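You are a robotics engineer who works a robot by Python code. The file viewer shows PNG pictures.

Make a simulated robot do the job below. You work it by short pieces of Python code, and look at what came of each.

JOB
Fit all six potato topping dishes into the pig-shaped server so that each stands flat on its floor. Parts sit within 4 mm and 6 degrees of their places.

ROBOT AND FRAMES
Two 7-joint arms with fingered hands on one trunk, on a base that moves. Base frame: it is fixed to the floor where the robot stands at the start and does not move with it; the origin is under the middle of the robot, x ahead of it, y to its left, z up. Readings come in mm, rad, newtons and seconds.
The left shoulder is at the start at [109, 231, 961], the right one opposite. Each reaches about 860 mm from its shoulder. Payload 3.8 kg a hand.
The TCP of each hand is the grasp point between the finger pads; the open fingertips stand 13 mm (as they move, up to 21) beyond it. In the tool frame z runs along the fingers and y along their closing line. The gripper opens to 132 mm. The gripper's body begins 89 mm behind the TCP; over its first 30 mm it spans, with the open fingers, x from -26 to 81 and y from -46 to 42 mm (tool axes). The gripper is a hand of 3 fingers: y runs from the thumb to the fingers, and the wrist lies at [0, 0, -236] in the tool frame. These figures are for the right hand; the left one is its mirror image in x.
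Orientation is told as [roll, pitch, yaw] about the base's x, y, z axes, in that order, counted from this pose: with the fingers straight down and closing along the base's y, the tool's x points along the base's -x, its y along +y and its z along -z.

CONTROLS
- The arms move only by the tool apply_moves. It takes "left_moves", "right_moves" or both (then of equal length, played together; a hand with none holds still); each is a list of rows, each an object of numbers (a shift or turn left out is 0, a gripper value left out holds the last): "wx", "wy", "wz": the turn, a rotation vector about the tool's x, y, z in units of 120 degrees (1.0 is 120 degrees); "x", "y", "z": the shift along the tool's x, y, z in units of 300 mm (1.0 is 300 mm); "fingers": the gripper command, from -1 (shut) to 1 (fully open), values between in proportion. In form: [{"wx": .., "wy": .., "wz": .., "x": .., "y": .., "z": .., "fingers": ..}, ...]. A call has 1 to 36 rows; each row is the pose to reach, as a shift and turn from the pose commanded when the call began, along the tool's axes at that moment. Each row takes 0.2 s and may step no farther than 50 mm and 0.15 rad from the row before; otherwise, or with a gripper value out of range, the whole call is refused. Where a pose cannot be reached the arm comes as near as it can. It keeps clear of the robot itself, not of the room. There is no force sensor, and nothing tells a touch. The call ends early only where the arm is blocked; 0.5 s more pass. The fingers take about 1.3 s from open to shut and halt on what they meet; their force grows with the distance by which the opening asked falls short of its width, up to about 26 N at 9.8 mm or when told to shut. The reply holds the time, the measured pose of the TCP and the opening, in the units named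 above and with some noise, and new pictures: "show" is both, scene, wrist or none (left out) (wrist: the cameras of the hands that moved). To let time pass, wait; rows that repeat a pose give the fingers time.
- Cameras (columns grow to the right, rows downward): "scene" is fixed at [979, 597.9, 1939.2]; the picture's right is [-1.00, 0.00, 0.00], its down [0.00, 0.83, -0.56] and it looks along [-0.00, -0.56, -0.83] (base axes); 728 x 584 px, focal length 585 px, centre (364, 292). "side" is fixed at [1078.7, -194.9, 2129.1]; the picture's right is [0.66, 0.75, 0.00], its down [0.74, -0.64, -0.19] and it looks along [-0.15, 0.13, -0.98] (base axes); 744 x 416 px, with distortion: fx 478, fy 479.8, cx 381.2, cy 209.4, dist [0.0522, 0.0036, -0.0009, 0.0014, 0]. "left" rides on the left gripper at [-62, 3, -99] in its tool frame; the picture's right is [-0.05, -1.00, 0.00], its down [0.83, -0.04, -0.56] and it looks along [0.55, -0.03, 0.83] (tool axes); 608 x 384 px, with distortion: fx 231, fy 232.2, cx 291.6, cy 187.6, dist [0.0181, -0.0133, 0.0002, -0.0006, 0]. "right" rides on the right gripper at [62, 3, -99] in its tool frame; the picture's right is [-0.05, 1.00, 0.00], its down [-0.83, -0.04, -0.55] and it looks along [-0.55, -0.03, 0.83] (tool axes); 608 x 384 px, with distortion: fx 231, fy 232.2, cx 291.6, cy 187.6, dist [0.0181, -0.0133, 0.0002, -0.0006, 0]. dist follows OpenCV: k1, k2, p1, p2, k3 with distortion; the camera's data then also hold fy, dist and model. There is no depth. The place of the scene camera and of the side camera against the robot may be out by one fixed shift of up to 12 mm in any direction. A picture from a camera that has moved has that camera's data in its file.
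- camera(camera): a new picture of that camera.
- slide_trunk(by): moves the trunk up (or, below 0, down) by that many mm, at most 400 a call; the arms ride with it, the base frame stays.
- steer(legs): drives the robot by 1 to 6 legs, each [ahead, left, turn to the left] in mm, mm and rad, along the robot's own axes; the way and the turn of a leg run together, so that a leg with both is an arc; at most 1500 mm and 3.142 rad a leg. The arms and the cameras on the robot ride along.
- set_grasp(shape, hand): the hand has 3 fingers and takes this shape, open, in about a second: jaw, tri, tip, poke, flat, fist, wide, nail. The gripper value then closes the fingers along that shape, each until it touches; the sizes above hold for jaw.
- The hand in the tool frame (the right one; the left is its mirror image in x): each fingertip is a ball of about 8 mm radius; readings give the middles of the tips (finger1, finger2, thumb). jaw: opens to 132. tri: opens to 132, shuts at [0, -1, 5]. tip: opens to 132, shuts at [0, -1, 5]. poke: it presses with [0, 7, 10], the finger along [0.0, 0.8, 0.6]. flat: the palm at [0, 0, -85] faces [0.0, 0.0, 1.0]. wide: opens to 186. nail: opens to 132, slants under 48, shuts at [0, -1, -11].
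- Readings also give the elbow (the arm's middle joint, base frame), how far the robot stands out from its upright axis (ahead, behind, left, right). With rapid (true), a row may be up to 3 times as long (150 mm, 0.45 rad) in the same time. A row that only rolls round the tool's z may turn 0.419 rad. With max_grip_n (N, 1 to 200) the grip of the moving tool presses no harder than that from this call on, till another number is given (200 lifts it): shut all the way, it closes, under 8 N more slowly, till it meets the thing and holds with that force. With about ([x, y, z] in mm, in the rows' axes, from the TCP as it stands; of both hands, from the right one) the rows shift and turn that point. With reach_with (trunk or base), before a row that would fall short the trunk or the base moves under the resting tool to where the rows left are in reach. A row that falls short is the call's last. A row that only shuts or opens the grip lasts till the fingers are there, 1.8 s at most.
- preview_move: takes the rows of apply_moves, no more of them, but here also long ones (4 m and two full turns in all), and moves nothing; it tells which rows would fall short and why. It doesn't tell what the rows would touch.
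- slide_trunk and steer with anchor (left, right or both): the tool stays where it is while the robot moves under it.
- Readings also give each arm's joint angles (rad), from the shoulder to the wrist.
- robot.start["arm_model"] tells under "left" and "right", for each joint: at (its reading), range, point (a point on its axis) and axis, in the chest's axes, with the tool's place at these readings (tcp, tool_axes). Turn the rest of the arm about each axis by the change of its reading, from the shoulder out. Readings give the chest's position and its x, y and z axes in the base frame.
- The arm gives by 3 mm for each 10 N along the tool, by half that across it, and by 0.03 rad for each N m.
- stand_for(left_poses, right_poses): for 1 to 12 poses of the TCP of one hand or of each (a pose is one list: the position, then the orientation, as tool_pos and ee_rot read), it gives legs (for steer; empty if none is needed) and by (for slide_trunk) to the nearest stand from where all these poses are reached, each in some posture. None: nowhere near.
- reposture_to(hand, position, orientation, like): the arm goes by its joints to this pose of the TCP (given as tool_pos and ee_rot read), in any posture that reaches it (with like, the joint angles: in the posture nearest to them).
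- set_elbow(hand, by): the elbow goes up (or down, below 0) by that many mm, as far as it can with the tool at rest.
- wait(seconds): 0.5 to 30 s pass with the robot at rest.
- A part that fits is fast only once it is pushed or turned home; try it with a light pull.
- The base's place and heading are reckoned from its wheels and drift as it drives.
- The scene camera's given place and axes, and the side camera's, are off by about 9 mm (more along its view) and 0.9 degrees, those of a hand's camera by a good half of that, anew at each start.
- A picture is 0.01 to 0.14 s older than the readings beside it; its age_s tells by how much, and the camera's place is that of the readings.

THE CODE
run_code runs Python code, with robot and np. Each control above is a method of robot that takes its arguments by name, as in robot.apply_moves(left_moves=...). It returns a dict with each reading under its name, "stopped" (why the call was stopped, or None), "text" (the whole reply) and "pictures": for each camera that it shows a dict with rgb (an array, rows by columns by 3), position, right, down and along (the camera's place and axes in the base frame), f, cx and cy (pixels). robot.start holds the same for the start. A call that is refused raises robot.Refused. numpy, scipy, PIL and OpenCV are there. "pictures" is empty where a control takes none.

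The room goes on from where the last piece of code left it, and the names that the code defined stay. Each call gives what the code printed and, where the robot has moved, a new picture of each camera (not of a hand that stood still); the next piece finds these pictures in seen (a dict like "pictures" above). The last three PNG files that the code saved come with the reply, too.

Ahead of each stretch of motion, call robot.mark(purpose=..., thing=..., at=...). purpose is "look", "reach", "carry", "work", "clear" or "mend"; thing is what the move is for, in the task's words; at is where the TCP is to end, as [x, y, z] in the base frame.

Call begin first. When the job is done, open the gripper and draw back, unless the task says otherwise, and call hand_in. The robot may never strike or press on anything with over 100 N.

Request:
begin()

```text
The code runs in /workdir/runs/start0.
time_s: 0.0
left_tool_pos: [438.7, -8.4, 1066.0]
left_ee_rot: [0.0, -0.002, -0.001]
left_gripper_width: 131.9
left_shape: jaw
left_fingertips: [[-12.2, 73.4, 4.8], [11.7, 74.1, 4.8], [0.3, -75.4, 4.3]]
left_joint angles: [2.815, 0.714, -1.229, 1.288, -0.99, 2.011, -0.197]
left_elbow: [362.0, 245.0, 1161.7]
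right_tool_pos: [419.8, -423.1, 1103.0]
right_ee_rot: [0.0, -0.003, 0.001]
right_gripper_width: 131.6
right_shape: jaw
right_fingertips: [[12.1, 75.0, 4.6], [-12.5, 73.4, 4.9], [-0.5, -75.1, 3.7]]
right_joint angles: [0.63, 2.56, 0.204, 1.143, -0.709, 2.011, 1.635]
right_elbow: [160.7, -420.4, 1192.4]
trunk travel left (down, up): [-240.0, 242.0]
robot x, y, heading: [-2.2, 0.5, 0.001]
stands out: [526.0, 299.0, 315.0, 509.0]
chest position: [65.4, 0.3, 946.0]
chest axes: [[0.81, 0.0, -0.5864], [0.0, 1.0, 0.0], [0.5864, 0.0, 0.81]]
at 0 s; pictures: scene, right, left, side
```

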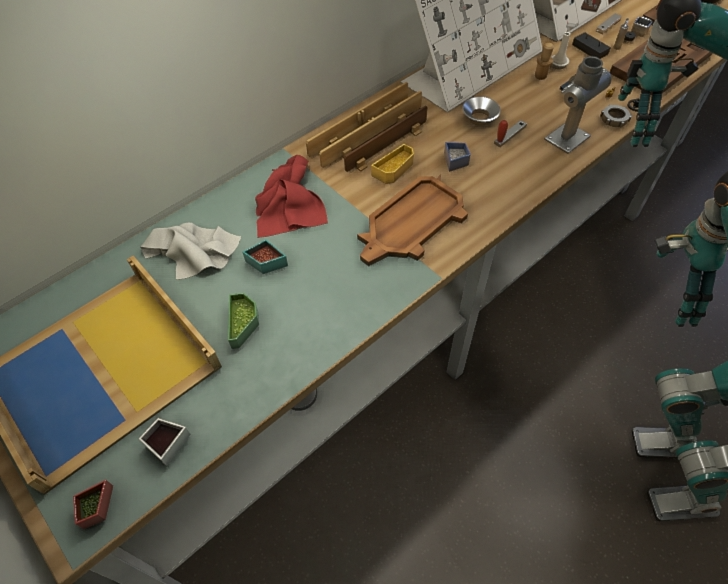

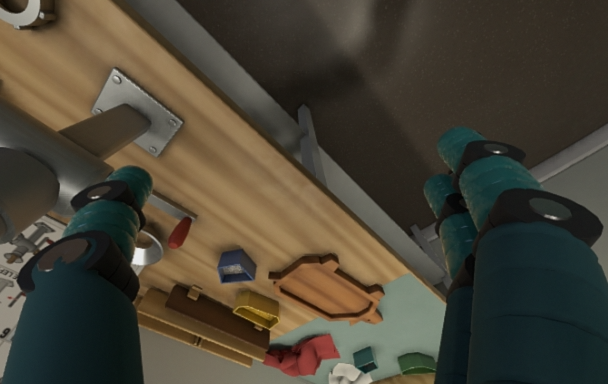

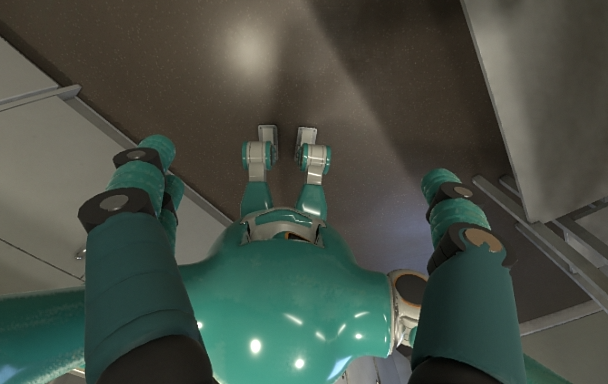

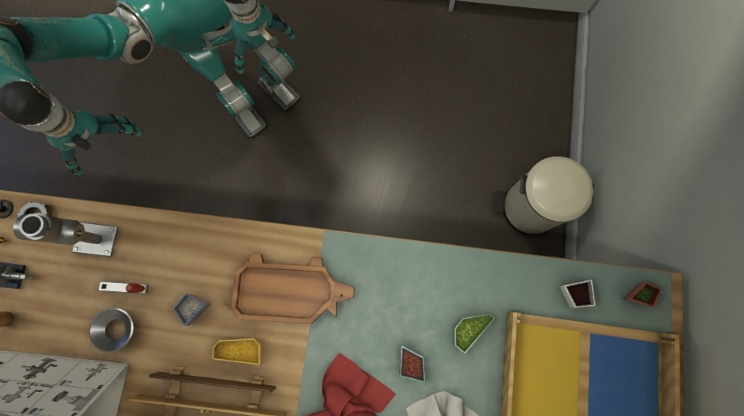

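```python
import cv2, json
from PIL import Image
S=robot.start
print(S.keys())
for k,p in S['pictures'].items():
    print(k,{a:(b if a!='rgb' else b.shape) for a,b in p.items()})
print(S['arm_model'])
def crop(p,box,s,name):
    im=p['rgb'] if isinstance(p,dict) else p
    x0,y0,x1,y1=box
    c=cv2.resize(im[y0:y1,x0:x1],None,fx=s,fy=s,interpolation=cv2.INTER_CUBIC)
    Image.fromarray(c).save(name)
P=S['pictures']
crop(P['scene'],(340,120,500,280),6,'a.png')
crop(P['side'],(160,240,380,380),5,'b.png')
crop(P['side'],(380,260,680,400),4,'c.png')
```

```text
dict_keys(['stopped', 'text', 'time_s', 'left_tool_pos', 'left_ee_rot', 'left_gripper_width', 'left_shape', 'left_fingertips', 'left_joint angles', 'left_elbow', 'right_tool_pos', 'right_ee_rot', 'right_gripper_width', 'right_shape', 'right_fingertips', 'right_joint angles', 'right_elbow', 'trunk travel left (down, up)', 'robot x, y, heading', 'stands out', 'chest position', 'chest axes', 'pictures', 'arm_model'])
scene {'position': array([ 979. ,  597.9, 1939.2]), 'right': array([-1.    ,  0.0046,  0.    ]), 'down': array([ 0.0038,  0.8274, -0.5617]), 'along': array([-0.0026, -0.5617, -0.8274]), 'f': 585.0, 'cx': 364.0, 'cy': 292.0, 'age_s': 0.055, 'rgb': (584, 728, 3)}
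right {'position': array([ 357.8, -418.1, 1200.2]), 'right': array([5.240e-02, 9.986e-01, 7.000e-04]), 'down': array([ 0.8299, -0.044 ,  0.5562]), 'along': array([ 0.5554, -0.0286, -0.8311]), 'f': 231.0, 'cx': 291.6, 'cy': 187.6, 'fy': 232.2, 'dist': array([ 0.0181, -0.0133,  0.0002, -0.0006,  0.    ]), 'model': 'radial', 'age_s': 0.026, 'rgb': (384, 608, 3)}
left {'position': array([ 501.9,   -5.5, 1164.7]), 'right': array([ 0.0531, -0.9985,  0.0017]), 'down': array([-0.8299, -0.0432,  0.5562]), 'along': array([-0.5554, -0.031 , -0.831 ]), 'f': 231.0, 'cx': 291.6, 'cy': 187.6, 'fy': 232.2, 'dist': array([ 0.0181, -0.0133,  0.0002, -0.0006,  0.    ]), 'model': 'radial', 'age_s': 0.042, 'rgb': (384, 608, 3)}
side {'position': array([1078.7, -194.9, 2129.1]), 'right': array([0.656 , 0.7548, 0.    ]), 'down': array([ 0.7407, -0.6438, -0.1922]), 'along': array([-0.1451,  0.1261, -0.9813]), 'f': 478.0, 'cx': 381.2, 'cy': 209.4, 'fy': 479.8, 'dist': array([ 0.0522,  0.0036, -0.0009,  0.0014,  0.    ]), 'model': 'radial', 'age_s': 0.054, 'rgb': (416, 744, 3)}
{'left': {'at': [2.81609, 0.71454, -1.22924, 1.28735, -0.98978, 2.00992, -0.19635], 'range': [[-1.15192, 2.96706], [-0.40143, 2.56563], [-2.56563, 2.56563], [0.03491, 2.51327], [-2.86234, 2.86234], [-2.00713, 2.00713], [-3.00197, 3.00197]], 'point': [[20.0, 173.9, 0.0], [26.5, 231.2, 38.0], [54.8, 243.6, 129.6], [115.1, 244.1, 349.1], [114.9, 171.2, 417.1], [93.4, -8.4, 507.8], [125.7, -8.4, 463.3]], 'axis': [[0.0, -0.9553, -0.2955], [-0.9475, -0.0945, 0.3055], [-0.2927, -0.1285, -0.9475], [0.9359, -0.2416, -0.2564], [0.1063, 0.8875, -0.4483], [0.7945, 0.1953, 0.575], [-0.5864, 0.0004, 0.81]], 'slides': [False, False, False, False, False, False, False], 'tcp': [232.0, -8.5, 316.4], 'tool_axes': [[-0.81, -0.0002, -0.5864],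 [0.0001, 1.0, -0.0004], [0.5864, -0.0004, -0.81]]}, 'right': {'at': [0.63041, 2.56005, 0.20368, 1.14389, -0.70791, 2.00992, 1.63607], 'range': [[-1.15192, 2.96706], [-0.40143, 2.56563], [-2.56563, 2.56563], [0.03491, 2.51327], [-2.86234, 2.86234], [-2.00713, 2.00713], [-3.00197, 3.00197]], 'point': [[20.0, -173.9, 0.0], [32.0, -241.8, 3.7], [-4.2, -298.4, 73.3], [-68.1, -420.7, 254.2], [-41.0, -435.0, 349.1], [56.4, -423.1, 526.1], [88.7, -423.1, 481.6]], 'axis': [[0.0, -0.9553, 0.2955], [-0.8078, -0.1742, -0.5631], [-0.3748, -0.5855, 0.7188], [-0.6089, 0.7401, 0.2854], [0.4812, 0.0586, 0.8747], [-0.0526, 0.9979, -0.038], [0.5874, 0.0001, -0.8093]], 'slides': [False, False, False, False, False, False, False], 'tcp': [195.2, -423.1, 334.9], 'tool_axes': [[-0.8093, 0.0003, -0.5874], [0.0002, 1.0, 0.0003], [0.5874, 0.0001, -0.8093]]}}
at 0 s; pictures: a.png, b.png, c.png
```

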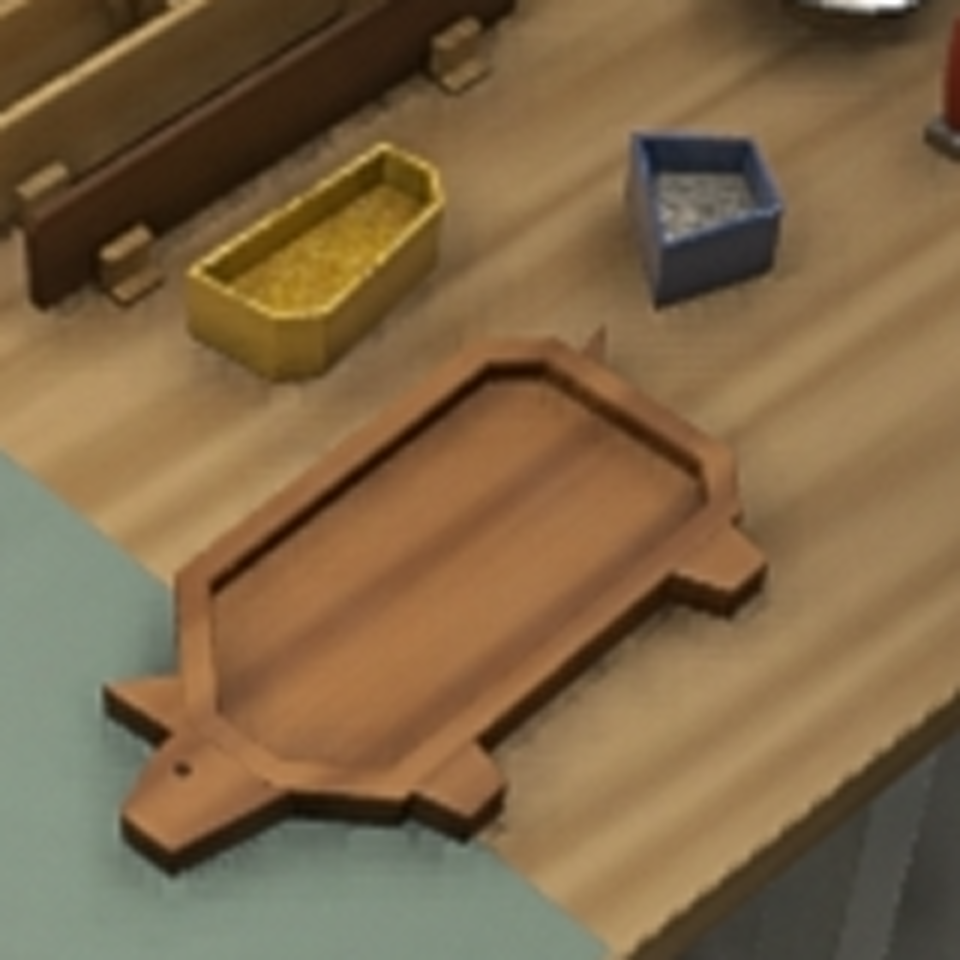

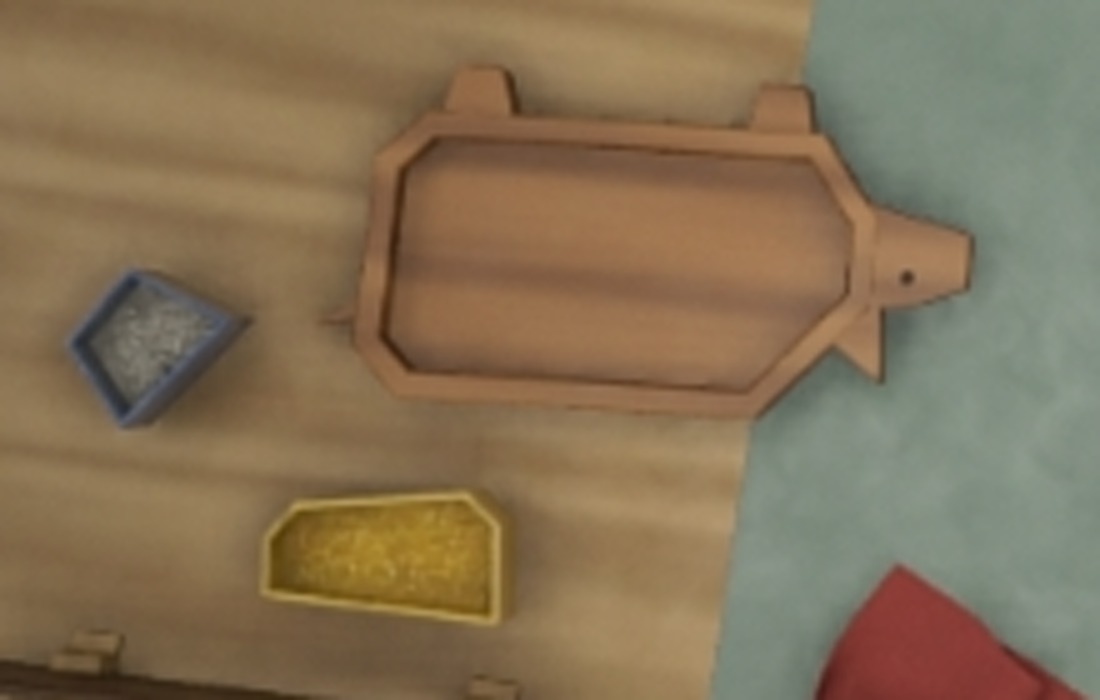

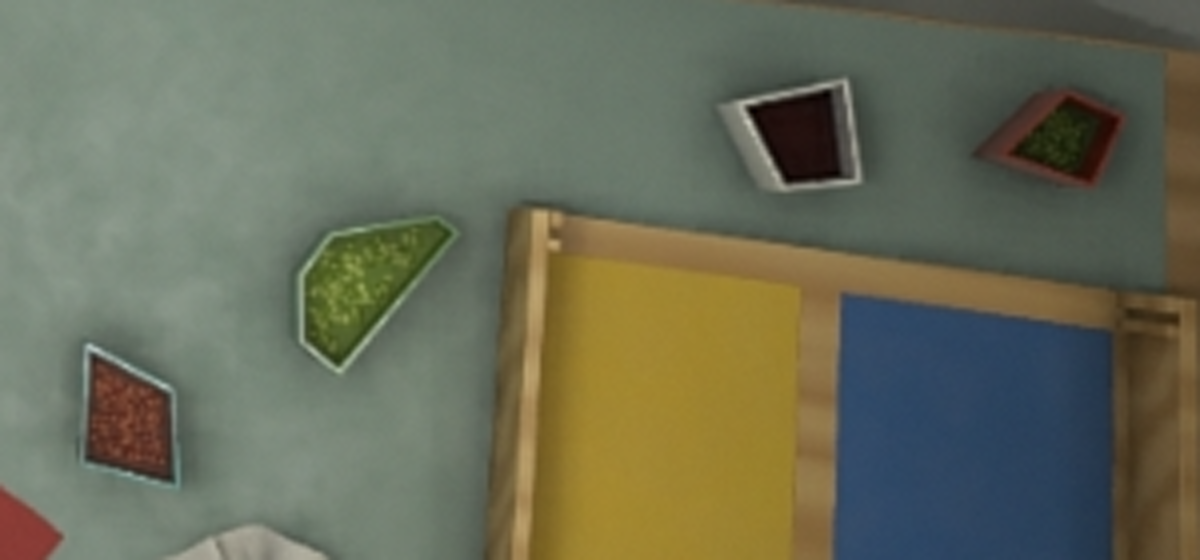

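```python
def avg(cam,n=8):
    acc=None
    for i in range(n):
        r=robot.camera(camera=cam); p=r['pictures'][cam]
        acc=p['rgb'].astype(np.float32) if acc is None else acc+p['rgb']
    q=dict(p); q['rgb']=np.clip(acc/n+0.5,0,255).astype(np.uint8); q['f32']=acc/n
    return q
SC0=avg('scene',10); SD0=avg('side',10); R0=avg('right',6)
def gcrop(p,box,s,step=10,gain=1.0,gamma=1.0):
    im=p['rgb'] if isinstance(p,dict) else p
    x0,y0,x1,y1=box
    c=cv2.resize(im[y0:y1,x0:x1],None,fx=s,fy=s,interpolation=cv2.INTER_CUBIC)
    c=np.clip(255*((c/255.0)*gain)**gamma,0,255).astype(np.uint8).copy()
    if step:
      for x in range((x0+step-1)//step*step,x1,step):
        X=int((x-x0+0.5)*s); cv2.line(c,(X,0),(X,8),(255,255,0),1); cv2.putText(c,str(x),(X-12,20),0,0.4,(255,255,0),1)
      for y in range((y0+step-1)//step*step,y1,step):
        Y=int((y-y0+0.5)*s); cv2.line(c,(0,Y),(8,Y),(255,255,0),1); cv2.putText(c,str(y),(10,Y+4),0,0.4,(255,255,0),1)
    return c
def save(c,n): Image.fromarray(c).save(n)
def tile(cs,nc):
    h=max(c.shape[0] for c in cs); w=max(c.shape[1] for c in cs)
    nr=(len(cs)+nc-1)//nc
    o=np.zeros((h*nr,w*nc,3),np.uint8)
    for i,c in enumerate(cs): o[i//nc*h:i//nc*h+c.shape[0],i%nc*w:i%nc*w+c.shape[1]]=c
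    return o
cen_sc={'yel':(392,163),'blu':(457,155),'tea':(265,257),'grn':(242,320),'wht':(164,441),'red':(92,504)}
cen_sd={'yel':(237,351),'blu':(190,308),'tea':(412,364),'grn':(473,333),'wht':(578,294),'red':(643,294)}
save(tile([gcrop(SC0,(x-30,y-30,x+30,y+30),8,gain=1.2) for x,y in cen_sc.values()],3),'a.png')
save(tile([gcrop(SD0,(x-30,y-30,x+30,y+30),8,gain=1.2) for x,y in cen_sd.values()],3),'b.png')
```

```text
at 0 s; pictures: a.png, b.png
```

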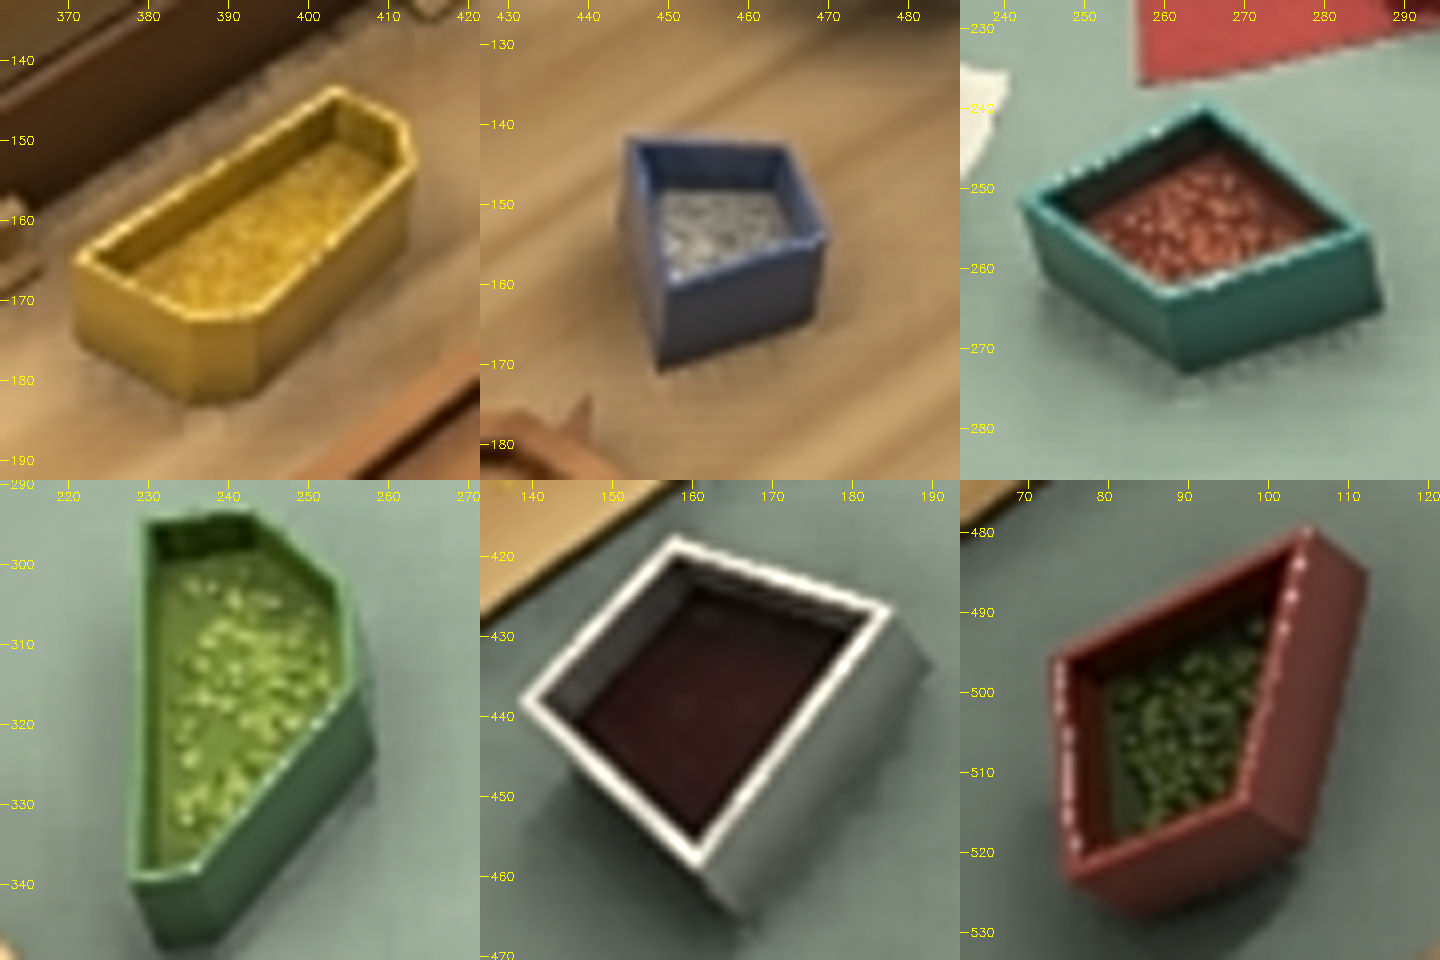

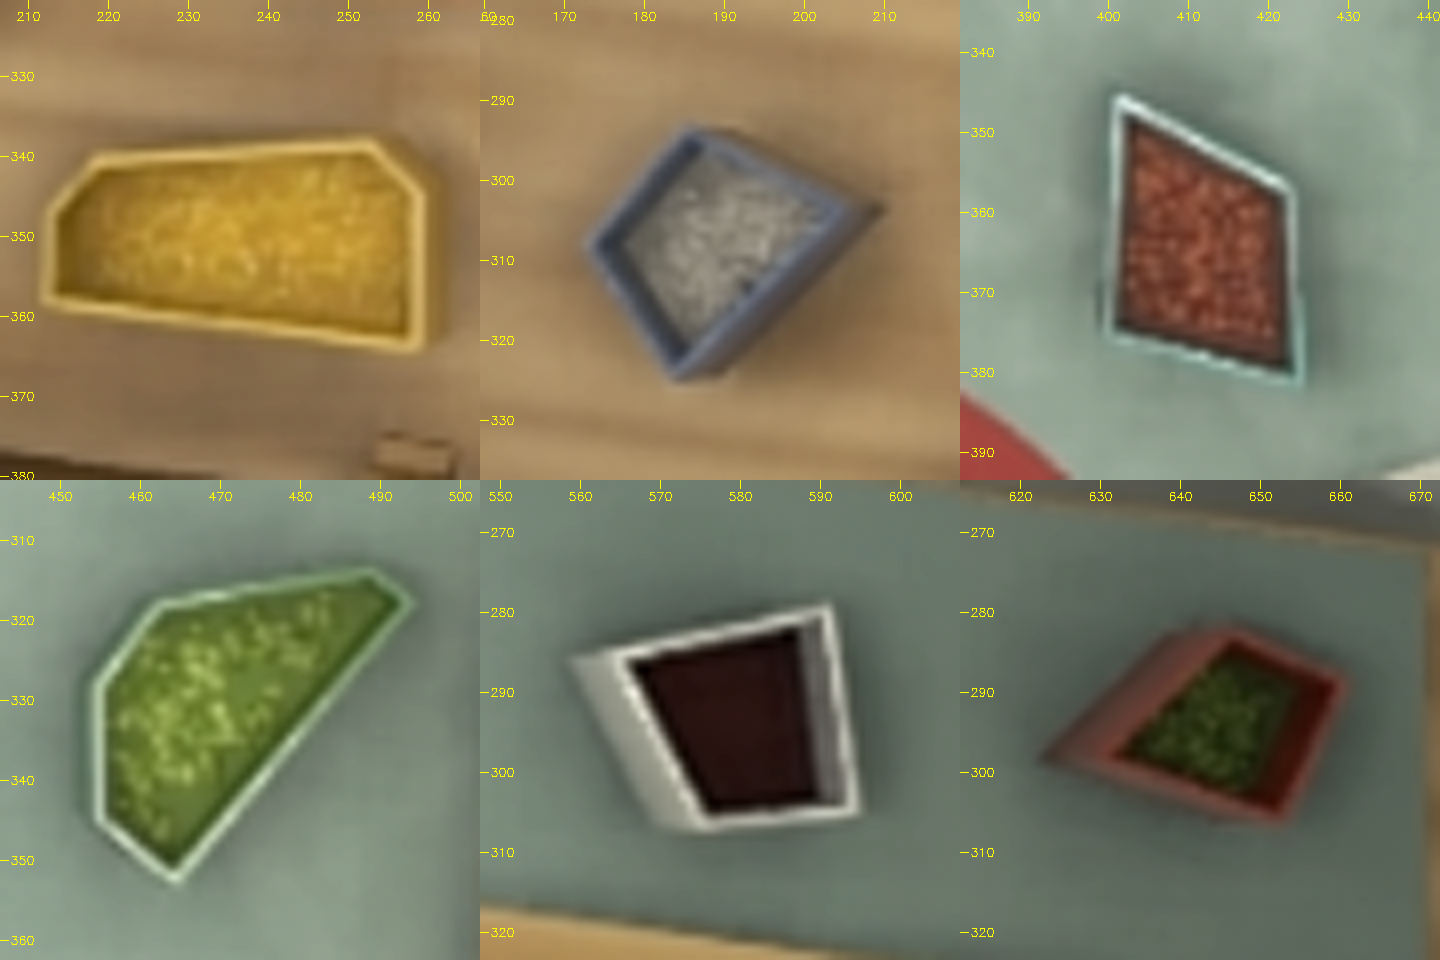

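```python
np.set_printoptions(precision=1,suppress=True,linewidth=160)
def Kof(p): return np.array([[p['f'],0,p['cx']],[0,p.get('fy',p['f']),p['cy']],[0,0,1.]])
def Rof(p):
    R=np.array([p['right'],p['down'],p['along']],float); U,_,V=np.linalg.svd(R); return U@V
def ray(p,uv):
    uv=np.atleast_2d(np.array(uv,float))
    d=np.array(p.get('dist',np.zeros(5)),float)
    n=cv2.undistortPointsIter(uv.reshape(-1,1,2),Kof(p),d,None,None,(3,50,1e-9)).reshape(-1,2)
    r=np.c_[n,np.ones(len(n))]@Rof(p); return r/np.linalg.norm(r,axis=1)[:,None]
def proj(p,X):
    X=np.atleast_2d(np.array(X,float)); c=(X-p['position'])@Rof(p).T
    x=c[:,0]/c[:,2]; y=c[:,1]/c[:,2]; k1,k2,p1,p2,k3=p.get('dist',np.zeros(5)); r2=x*x+y*y
    a=1+k1*r2+k2*r2**2+k3*r2**3
    xd=x*a+2*p1*x*y+p2*(r2+2*x*x); yd=y*a+p1*(r2+2*y*y)+2*p2*x*y
    return np.c_[p['f']*xd+p['cx'],p.get('fy',p['f'])*yd+p['cy']]
def onz(p,uv,z):
    r=ray(p,uv); t=(z-p['position'][2])/r[:,2]; return p['position']+r*t[:,None]
def tri(ps,uvs):
    A=np.zeros((3,3));b=np.zeros(3);rs=[]
    for p,uv in zip(ps,uvs):
        r=ray(p,uv)[0];M=np.eye(3)-np.outer(r,r);A+=M;b+=M@p['position'];rs.append(M)
    X=np.linalg.solve(A,b); return X,max(np.linalg.norm(M@(X-p['position'])) for M,p in zip(rs,ps))
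names=list(cen_sc)
raw_sc={'yel':[(72,258),(337,85),(402,120),(417,163),(257,318),(185,320)],
'blu':[(625,135),(790,143),(830,240),(668,293)],
'tea':[(1020,200),(1207,100),(1372,230),(1170,302)],
'grn':[(142,513),(252,510),(345,580),(358,688),(200,877),(130,882)],
'wht':[(518,700),(675,533),(895,610),(698,872)],
'red':[(1048,658),(1313,523),(1250,805),(1068,885)]}
raw_sd={'yel':[(422,352),(42,303),(47,210),(92,153),(378,137),(427,190)],
'blu':[(677,382),(585,245),(692,125),(852,208)],
'tea':[(1305,388),(1105,338),(1115,92),(1297,187)],
'grn':[(178,888),(93,822),(92,685),(157,602),(372,567),(415,603)],
'wht':[(860,815),(700,830),(607,652),(832,602)],
'red':[(1288,825),(1100,760),(1228,627),(1347,680)]}
def cv(raw,cen):
    o={}
    for i,n in enumerate(names):
        a=np.array(raw[n],float)-[i%3*480,i//3*480]; o[n]=a/8-0.5+np.array(cen[n])-30
    return o
uv_sc=cv(raw_sc,cen_sc); uv_sd=cv(raw_sd,cen_sd)
for n in names:
    print(n)
    for a,b in zip(uv_sc[n],uv_sd[n]):
        X,e=tri([SC0,SD0],[a,b]); print('  ',X,round(e,1))
save(gcrop(SC0,(350,168,475,272),10,gain=1.3),'a.png')
save(gcrop(SD0,(222,245,362,330),10,gain=1.2),'b.png')
save(gcrop(R0,(200,235,400,345),7,gain=1.3),'c.png')
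```

```text
yel
   [ 973.4 -524.6  869.4] 16.5
   [ 883.8 -604.3  870.1] 16.1
   [ 862.8 -586.3  870.9] 15.8
   [ 858.6 -565.2  871.4] 15.5
   [ 913.8 -494.9  871. ] 15.8
   [ 936.9 -492.9  872.5] 15.8
blu
   [ 773.9 -608.   871.6] 15.7
   [ 719.4 -605.4  869.6] 16.2
   [ 711.5 -557.4  871. ] 16.3
   [ 766.  -535.2  869.4] 16.0
tea
   [1274.8 -240.   873.7] 17.5
   [1223.8 -277.1  873.1] 17.1
   [1171.1 -226.   875.9] 16.9
   [1228.5 -202.1  874.4] 18.2
grn
   [1289.  -119.2  878.6] 18.1
   [1259.7 -125.2  870.7] 17.0
   [1229.2  -97.4  877.4] 16.0
   [1223.5  -64.3  875. ] 16.8
   [1259.3   -5.8  876.5] 17.3
   [1276.4   -3.5  878.2] 16.8
wht
   [1417.7  207.5  879.6] 16.8
   [1388.5  166.6  880.3] 16.9
   [1332.3  185.4  878.1] 16.0
   [1366.5  249.1  880.4] 16.1
red
   [1512.4  313.2  879.6] 17.0
   [1460.6  284.1  881.1] 17.6
   [1459.3  345.   879.7] 16.8
   [1495.   361.   877.8] 16.4
at 0 s; pictures: a.png, b.png, c.png
```

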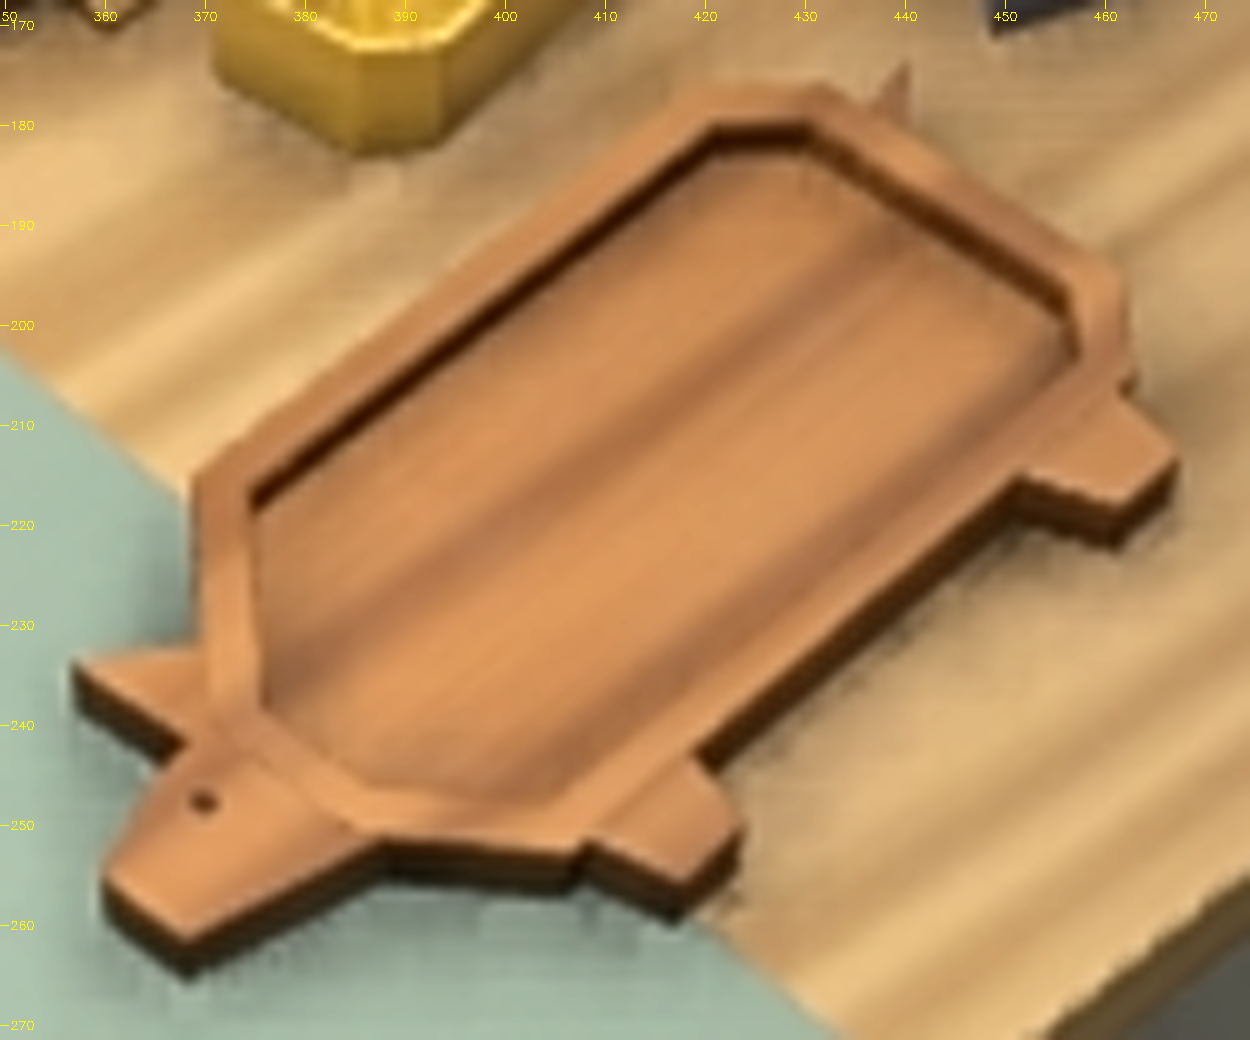

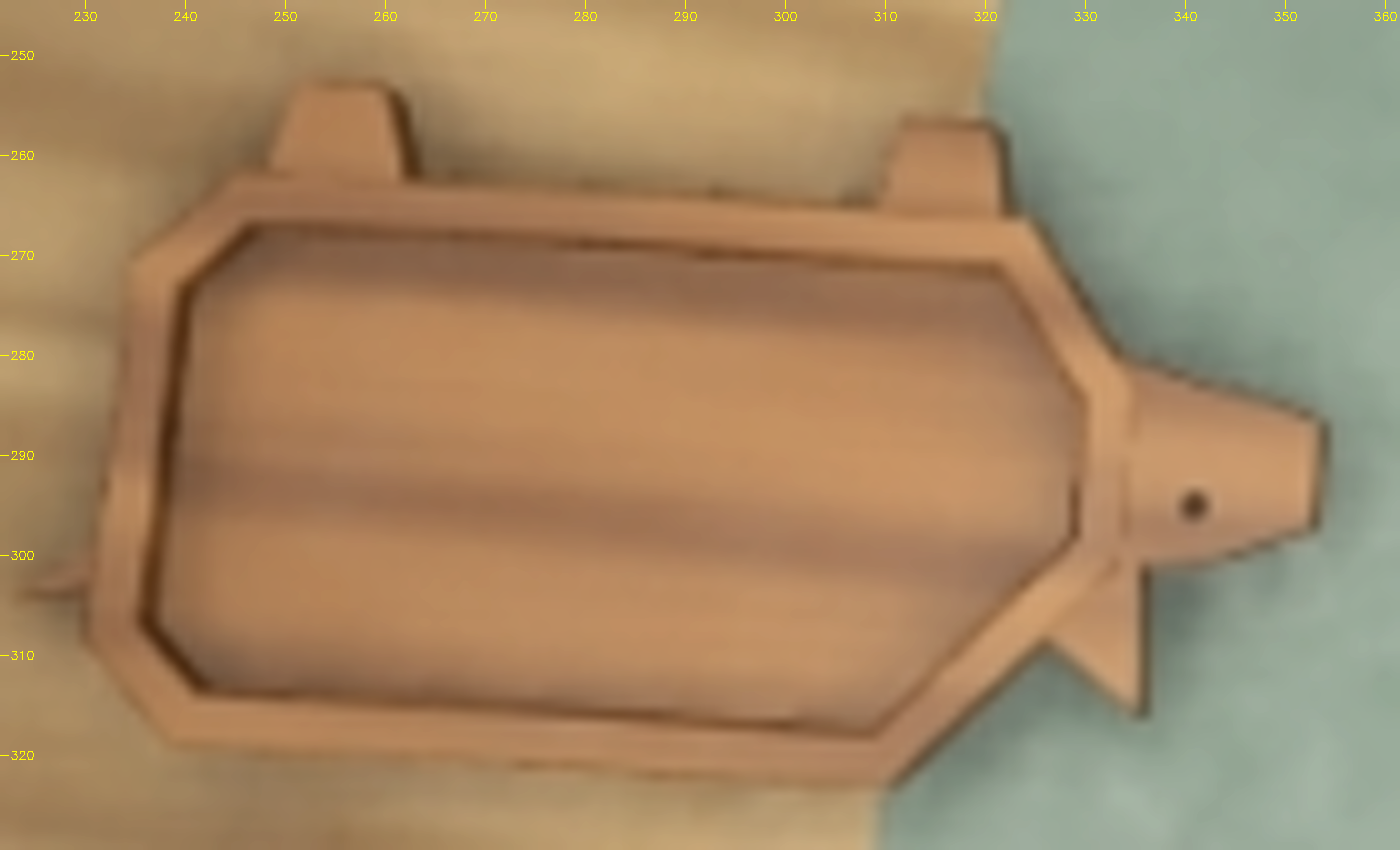

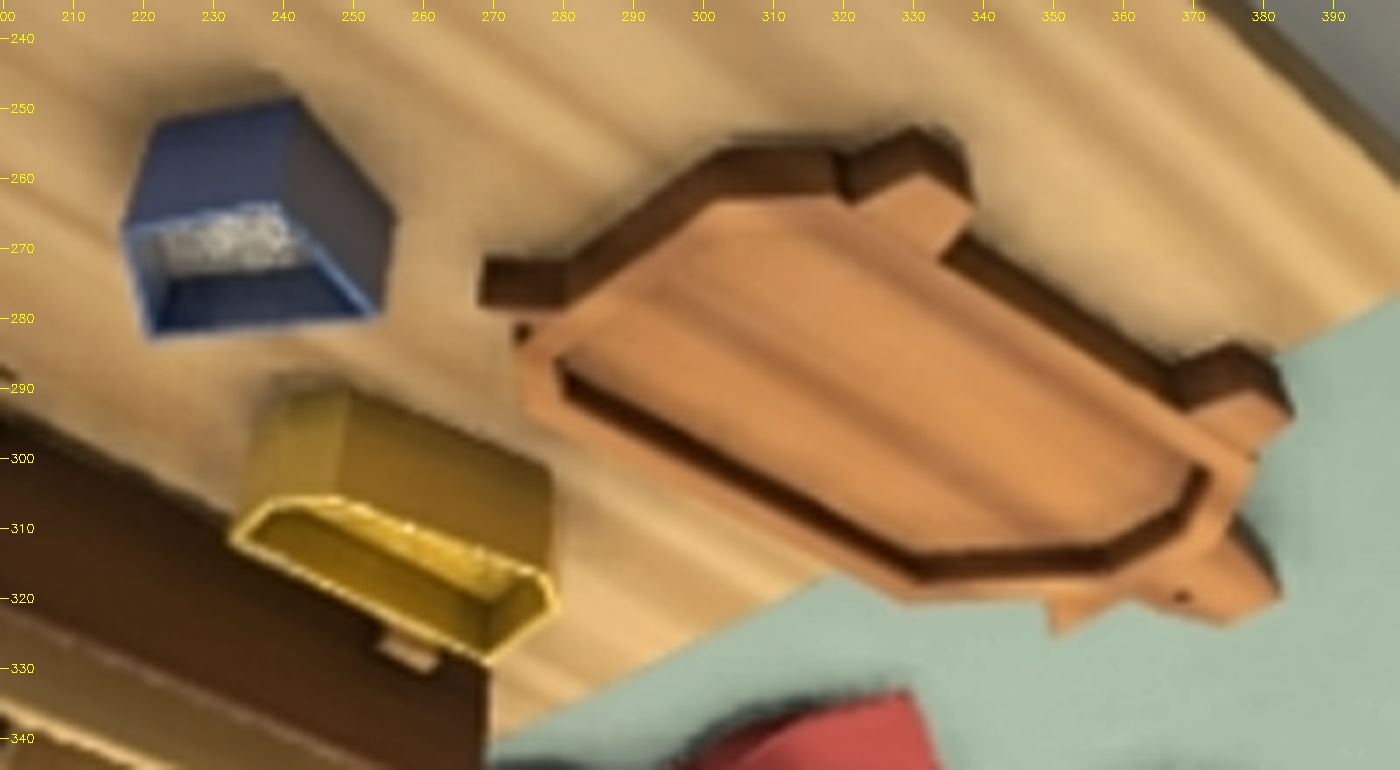

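```python
from scipy.spatial.transform import Rotation as Rot
R0T=np.diag([-1.,1,-1])
def toolR(e): return Rot.from_euler('xyz',e).as_matrix()@R0T
def tips(st,h): return np.array(st[h+'_tool_pos'])+np.array(st[h+'_fingertips'])@toolR(st[h+'_ee_rot']).T
def mark(c,box,s,uv,col=(255,0,255),r=3):
    for u in np.atleast_2d(uv): cv2.circle(c,(int((u[0]-box[0]+.5)*s),int((u[1]-box[1]+.5)*s)),r,col,-1)
cs=[]
for cam,p in (('scene',SC0),('side',SD0)):
  for h in ('left','right'):
    uv=proj(p,tips(S,h)); print(cam,h,uv)
    m=uv.mean(0).astype(int); box=(max(m[0]-50,0),max(m[1]-50,0),m[0]+50,m[1]+50); print(box)
    c=gcrop(p,box,7,gain=1.8,gamma=0.8); mark(c,box,7,uv); cs.append(c)
save(tile(cs,2),'a.png')
```

```text
scene left [[663.3 320.6]
 [677.  320.9]
 [647.2 253.4]]
(np.int64(612), np.int64(248), np.int64(712), np.int64(348))
scene right [[634.  143.2]
 [622.1 142.8]
 [610.8  97. ]]
(np.int64(572), np.int64(77), np.int64(672), np.int64(177))
side left [[292.6  32.9]
 [286.6  25.8]
 [240.9  66.5]]
(np.int64(223), 0, np.int64(323), np.int64(91))
side right [[134.  119.8]
 [140.1 128.2]
 [ 80.  166. ]]
(np.int64(68), np.int64(88), np.int64(168), np.int64(188))
at 0 s; pictures: a.png
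```

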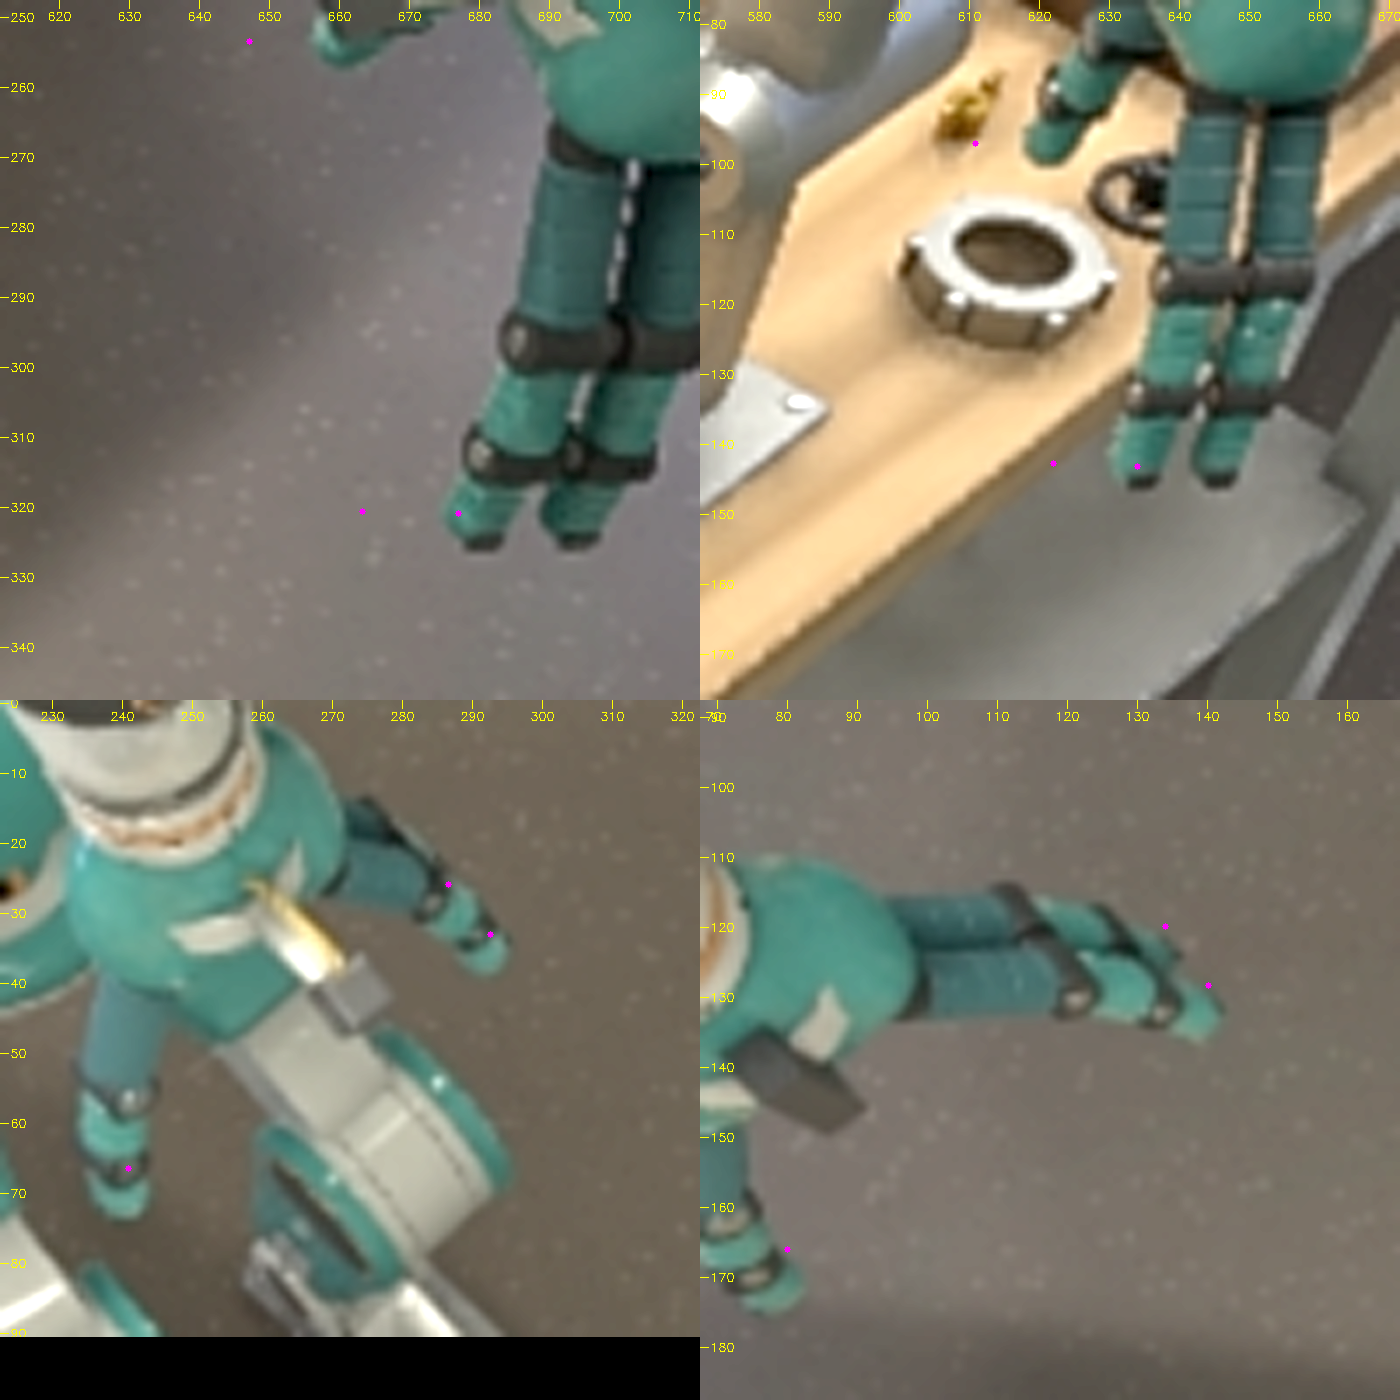

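```python
from scipy.optimize import least_squares
def c2(pts,o,s): return np.array(pts,float)/s-0.5+np.array(o)
srv_sc=c2([(710,127),(812,121),(1070,290),(1083,360),(545,805),(365,783),(262,705),(250,487),(203,802),(72,662),(103,872),(188,940),(685,882),(742,820),(1117,508),(1178,458)],(350,168),10)
srv_sd=c2([(198,695),(138,625),(180,287),(243,222),(1003,265),(1088,395),(1080,540),(878,738),(1194,505),(1140,715),(1312,528),(1322,422),(995,125),(903,120),(388,88),(300,83)],(222,245),10)
srv_r={0:(562,398),1:(557,358),4:(1210,465),5:(1185,530),6:(1108,568),7:(920,583),8:(1183,597),9:(1055,635),10:(1228,627),11:(1283,597),12:(1295,412),13:(1245,390),14:(975,210),15:(925,173)}
srv_r[0]=(565,400); srv_r[7]=(920,585)
obs=[] # cam,key,uv,sigma
for n in names:
    for i,(a,b) in enumerate(zip(uv_sc[n],uv_sd[n])): obs+= [('sc',(n,i),a,.5),('sd',(n,i),b,.5)]
for i in range(16): obs+=[('sc',('srv',i),srv_sc[i],.6),('sd',('srv',i),srv_sd[i],.6)]
for i,u in srv_r.items(): obs.append(('r',('srv',i),c2(u,(200,235),7),.8))
for i,u in enumerate([(147,340),(122,232),(278,203),(383,322)]): obs.append(('r',('blu',i),c2(u,(200,235),7),.5))
for i,u in enumerate([(490,668),(228,542),(270,498),(335,495),(548,570),(562,607)]): obs.append(('r',('yel',i),c2(u,(200,235),7),.5))
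TL=tips(S,'left');TR=tips(S,'right')
anch=[('sc',TL[0],(679.8,320.6)),('sc',TL[1],(692.9,320.6)),('sc',TL[2],(660.1,253.5)),('sc',TR[0],(645.4,142.2)),('sc',TR[1],(634.1,142.2)),('sc',TR[2],(621.1,96.8)),
('sd',TL[0],(291.8,35.6)),('sd',TL[2],(239.6,69.5)),('sd',TR[1],(138.2,132.1)),('sd',TR[2],(78.2,171.1))]
def adj(p,v):
    q=dict(p); R=Rof(p)@Rot.from_rotvec(v[3:6]).as_matrix().T
    q['position']=p['position']+v[:3]; q['right'],q['down'],q['along']=R; q['cx']=p['cx']-.5; q['cy']=p['cy']-.5; return q
keys=sorted({o[1] for o in obs}); ki={k:i for i,k in enumerate(keys)}
base={'sc':SC0,'sd':SD0,'r':R0}
X0=[]
for k in keys:
    o=[o for o in obs if o[1]==k and o[0]!='r']; X0.append(tri([base[a[0]] for a in o],[a[2] for a in o])[0][:2])
def unpack(x):
    cams={c:adj(base[c],x[6*i:6*i+6]) for i,c in enumerate(base)}
    zs=dict(zip(names+['srv'],x[18:25])); XY=x[25:].reshape(-1,2)
    return cams,zs,XY
def res(x):
    cams,zs,XY=unpack(x); r=[]
    for c in cams:
        o=[o for o in obs if o[0]==c]
        X=np.array([[*XY[ki[a[1]]],zs[a[1][0]]] for a in o])
        r+=list(((proj(cams[c],X)-np.array([a[2] for a in o]))/np.array([a[3] for a in o])[:,None]).ravel())
    for c,X,u in anch: r+=list((proj(cams[c],X)[0]-u)/1.0)
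    for i,(sp,sr) in enumerate([(10,.012),(10,.012),(4,.007)]): r+=list(x[6*i:6*i+3]/sp)+list(x[6*i+3:6*i+6]/sr)
    r+=list((x[18:24]-x[18:24].mean())/1.0)
    return np.array(r)
x0=np.r_[np.zeros(18),[875]*6,850,np.ravel(X0)]
sol=least_squares(res,x0,loss='soft_l1',x_scale='jac')
cams,zs,XY=unpack(sol.x); print(np.sqrt(np.mean(sol.fun**2)))
for i in range(3): print(sol.x[6*i:6*i+3],np.degrees(sol.x[6*i+3:6*i+6]).round(2))
print(zs); print(sol.fun[-44:-24])
poly={n:np.array([XY[ki[k]] for k in keys if k[0]==n]) for n in names+['srv']}
def descr(P):
    e=np.roll(P,-1,0)-P; L=np.linalg.norm(e,axis=1); a=np.degrees(np.arctan2(e[:,1],e[:,0]))
    turn=(a-np.roll(a,1)+180)%360-180
    area=0.5*np.sum(P[:,0]*np.roll(P[:,1],-1)-P[:,1]*np.roll(P[:,0],-1))
    print(' len',L,'\n ang',180-abs(turn),'\n dir',a,'area',round(area))
for n in names: print(n,poly[n].tolist().__len__(),poly[n].mean(0)); descr(poly[n])
print(poly['srv']); descr(poly['srv'][:8])
# bottoms
for n,i,u,k in [('yel',0,(75,338),0),('yel',5,(182,405),0),('yel',4,(253,402),0),('blu',3,(657,375),1),('blu',2,(815,320),1),('tea',3,(1185,375),2),('tea',2,(1385,308),2),('grn',5,(158,950),3),('grn',3,(377,755),3),('wht',3,(738,918),4),('wht',2,(932,665),4),('red',1,(1368,572),5),('red',2,(1308,845),5)]:
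    uv=(np.array(u)-[k%3*480,k//3*480])/8-.5+np.array(cen_sc[n])-30
    f=lambda z:(proj(cams['sc'],[*poly[n][i],z[0]])[0]-uv); s=least_squares(f,[830.]); print(n,s.x,s.fun)
uv=c2((188,982),(350,168),10); s=least_squares(lambda z:(proj(cams['sc'],[*poly['srv'][11],z[0]])[0]-uv),[830.]);print(s.x,s.fun)
uv=c2((710,157),(350,168),10); s=least_squares(lambda z:(proj(cams['sc'],[*poly['srv'][0],z[0]])[0]-uv),[830.]);print(s.x,s.fun)
```

```text
0.49310860449989513
[ 8.7  0.7 -1.6] [-0.4 -1.  -0. ]
[-3.8  2.2 -7.7] [ 0.1  0.3 -0.3]
[ 3.8 -0.2 -6.8] [ 0.1  0.4 -0.3]
{'yel': np.float64(898.4472556273087), 'blu': np.float64(898.5057820057044), 'tea': np.float64(898.2027072627474), 'grn': np.float64(897.9186808381712), 'wht': np.float64(898.4852826359916), 'red': np.float64(898.4077991171656), 'srv': np.float64(878.4705890639192)}
[-1.   0.  -0.2  0.2  1.  -0.3  0.3  0.4 -0.5  0.1  0.3 -0.1 -0.3  0.1  0.1  0.2  0.3  0.3 -0.1 -0.3]
yel 6 [ 915.  -528.8]
 len [117.3  27.5  21.3  85.8  22.7  46.6] 
 ang [ 81.   98.5 139.1 132.3 132.9 136.3] 
 dir [-138.4  140.1   99.2   51.5    4.3  -39.3] area -5915
blu 4 [ 757.1 -558.5]
 len [52.  46.6 58.  72.2] 
 ang [ 80.3 104.9 101.8  73. ] 
 dir [175.3 100.3  22.1 -84.9] area -3174
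tea 4 [1228.6 -230.2]
 len [61.7 71.  61.  58.4] 
 ang [ 75.1 100.4  67.  117.5] 
 dir [-144.4  136.    23.   -39.5] area -3735
grn 6 [1260.5  -66.9]
 len [ 30.2  38.8  33.7  67.2  17.3 114.9] 
 ang [ 91.3 130.5 142.3 138.1 127.8  90. ] 
 dir [-172.7  137.8  100.1   58.2    6.   -84.1] area -5172
wht 4 [1380.1  199.4]
 len [49.5 58.9 71.1 64.6] 
 ang [ 94.  106.4  80.   79.5] 
 dir [-125.4  161.1   61.1  -39.4] area -3655
red 4 [1484.2  320.9]
 len [58.4 60.2 38.2 50.4] 
 ang [ 99.1  61.9 113.1  85.9] 
 dir [-150.5   91.4   24.5  -69.6] area -2509
[[ 855.6 -472.1]
 [ 831.  -473. ]
 [ 771.2 -413.5]
 [ 769.5 -390.9]
 [ 907.3 -252.6]
 [ 947.9 -257.6]
 [ 972.7 -282.3]
 [ 975.9 -351.4]
 [ 986.6 -254.2]
 [1016.9 -297.9]
 [1010.3 -234.7]
 [ 991.3 -215.6]
 [ 877.  -229.8]
 [ 862.  -247.7]
 [ 766.6 -341.8]
 [ 750.2 -357.6]]
 len [ 24.6  84.4  22.7 195.2  40.9  35.   69.1 170.4] 
 ang [136.9 133.2 138.9 131.  127.8 142.2 137.5 132.5] 
 dir [-178.   135.2   94.1   45.1   -7.1  -44.9  -87.4 -134.9] area -25952
yel [863.5] [-0.4  0. ]
yel [862.] [0.5 0. ]
yel [861.1] [0.4 0. ]
blu [862.] [-0.3 -0. ]
blu [864.1] [-0.1 -0. ]
tea [863.4] [ 0. -0.]
tea [862.6] [ 0.3 -0.1]
grn [862.6] [ 0. -0.]
grn [863.3] [ 0.3 -0.1]
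wht [867.6] [ 0.2 -0.2]
wht [863.9] [ 0.4 -0.3]
red [863.5] [ 0.1 -0.2]
red [864.8] [ 0.1 -0.2]
[861.7] [-0.2  0. ]
[866.8] [-0.1 -0. ]
at 0 s; pictures: none, as the robot has not moved
```

```python
import itertools
def R2(a): return np.array([[np.cos(a),-np.sin(a)],[np.sin(a),np.cos(a)]])
def cent(P):
    x,y=P.T; x1,y1=np.roll(P,-1,0).T; c=x*y1-x1*y; return np.array([((x+x1)*c).sum(),((y+y1)*c).sum()])/(3*c.sum())
def kab(A,B):
    a=A.mean(0);b=B.mean(0);H=(A-a).T@(B-b); th=np.arctan2(H[0,1]-H[1,0],H[0,0]+H[1,1]); t=b-R2(th)@a
    return th,t,np.sqrt(np.mean(np.sum((A@R2(th).T+t-B)**2,1)))
SV=poly['srv'][:8]; sa=np.radians(45.1); so=SV.mean(0)
SVl=(SV-so)@R2(sa); print(SVl)
loc={n:poly[n]-cent(poly[n]) for n in names}
th,t,e=kab(loc['yel'][[2,3,4,5]],SVl[[0,1,2,3]]); Y=loc['yel']@R2(th).T+t; print('yel',np.degrees(th),e,'\n',Y)
th,t,e=kab(loc['grn'][[1,2,3,4]],SVl[[4,5,6,7]]); G=loc['grn']@R2(th).T+t; print('grn',np.degrees(th),e,'\n',G)
# middle quad, clockwise
Q=np.array([Y[1],Y[0],G[0],G[5]]); print(Q); descr(Q)
out=[]
for perm in itertools.permutations(['blu','tea','wht','red']):
  for rot in itertools.product(range(4),repeat=4):
    # piece k has its corner rot[k] at Q[k]
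    P=[np.roll(loc[n],-r,0) for n,r in zip(perm,rot)]
    placed=[];err=0
    for k in range(4):
        d1=Q[(k+1)%4]-Q[k]; d1/=np.linalg.norm(d1); d3=Q[k-1]-Q[k]; d3/=np.linalg.norm(d3)
        p=P[k]; B=np.array([Q[k],Q[k]+d1*np.linalg.norm(p[1]-p[0]),Q[k]+d3*np.linalg.norm(p[3]-p[0])])
        th,t,e=kab(p[[0,1,3]],B); placed.append(p@R2(th).T+t); err+=3*e*e
    for k in range(4):
        a=placed[k];b=placed[(k+1)%4]; d=a[2]-a[1]; d/=np.linalg.norm(d); nn=np.array([-d[1],d[0]])
        err+=((b[3]-a[1])@nn-3)**2+((b[2]-a[2])@nn-3)**2
    out.append((err,perm,rot,placed))
out.sort(key=lambda o:o[0])
for o in out[:6]: print(round(o[0]),o[1],o[2])
col={'yel':(230,190,30),'grn':(60,160,60),'blu':(60,80,200),'tea':(0,170,170),'wht':(120,120,120),'red':(200,40,40)}
cs=[]
for o in out[:4]:
    im=np.full((450,800,3),255,np.uint8); f=lambda P:np.round(np.c_[400+P[:,0]*3,225-P[:,1]*3]).astype(np.int32)
    cv2.polylines(im,[f(SVl)],True,(0,0,0),1)
    for n,p in [('yel',Y),('grn',G)]+list(zip(o[1],o[3])): cv2.polylines(im,[f(p)],True,col[n],2)
    cs.append(im)
save(tile(cs,2),'a.png')
```

```text
[[ -94.7  -61.5]
 [-112.6  -44.7]
 [-112.8   39.7]
 [ -97.9   56.9]
 [  97.3   56.9]
 [ 122.4   24.6]
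 [ 122.4  -10.5]
 [  75.8  -61.4]]
yel 39.80707086382783 1.4371204093763932 
 [[ -50.6   56.2]
 [ -68.1  -59.8]
 [ -95.6  -59.7]
 [-111.6  -45.8]
 [-113.5   40.1]
 [ -97.2   55.8]]
grn 169.8738125918907 1.692751472697679 
 [[ 67.8  56.2]
 [ 98.   54.7]
 [121.7  24.1]
 [121.6  -9.6]
 [ 76.7 -59.6]
 [ 59.4 -58.4]]
[[-68.1 -59.8]
 [-50.6  56.2]
 [ 67.8  56.2]
 [ 59.4 -58.4]]
 len [117.3 118.5 114.9 127.5] 
 ang [80.8 98.6 85.8 94.8] 
 dir [  81.4    0.   -94.2 -179.4] area -14173
88 ('blu', 'tea', 'red', 'wht') (0, 1, 3, 0)
172 ('wht', 'red', 'tea', 'blu') (3, 0, 0, 1)
268 ('wht', 'red', 'blu', 'tea') (2, 3, 0, 1)
269 ('tea', 'blu', 'wht', 'red') (0, 1, 3, 0)
270 ('red', 'wht', 'blu', 'tea') (3, 0, 0, 1)
296 ('wht', 'blu', 'tea', 'red') (3, 1, 1, 3)
at 0 s; pictures: a.png
```

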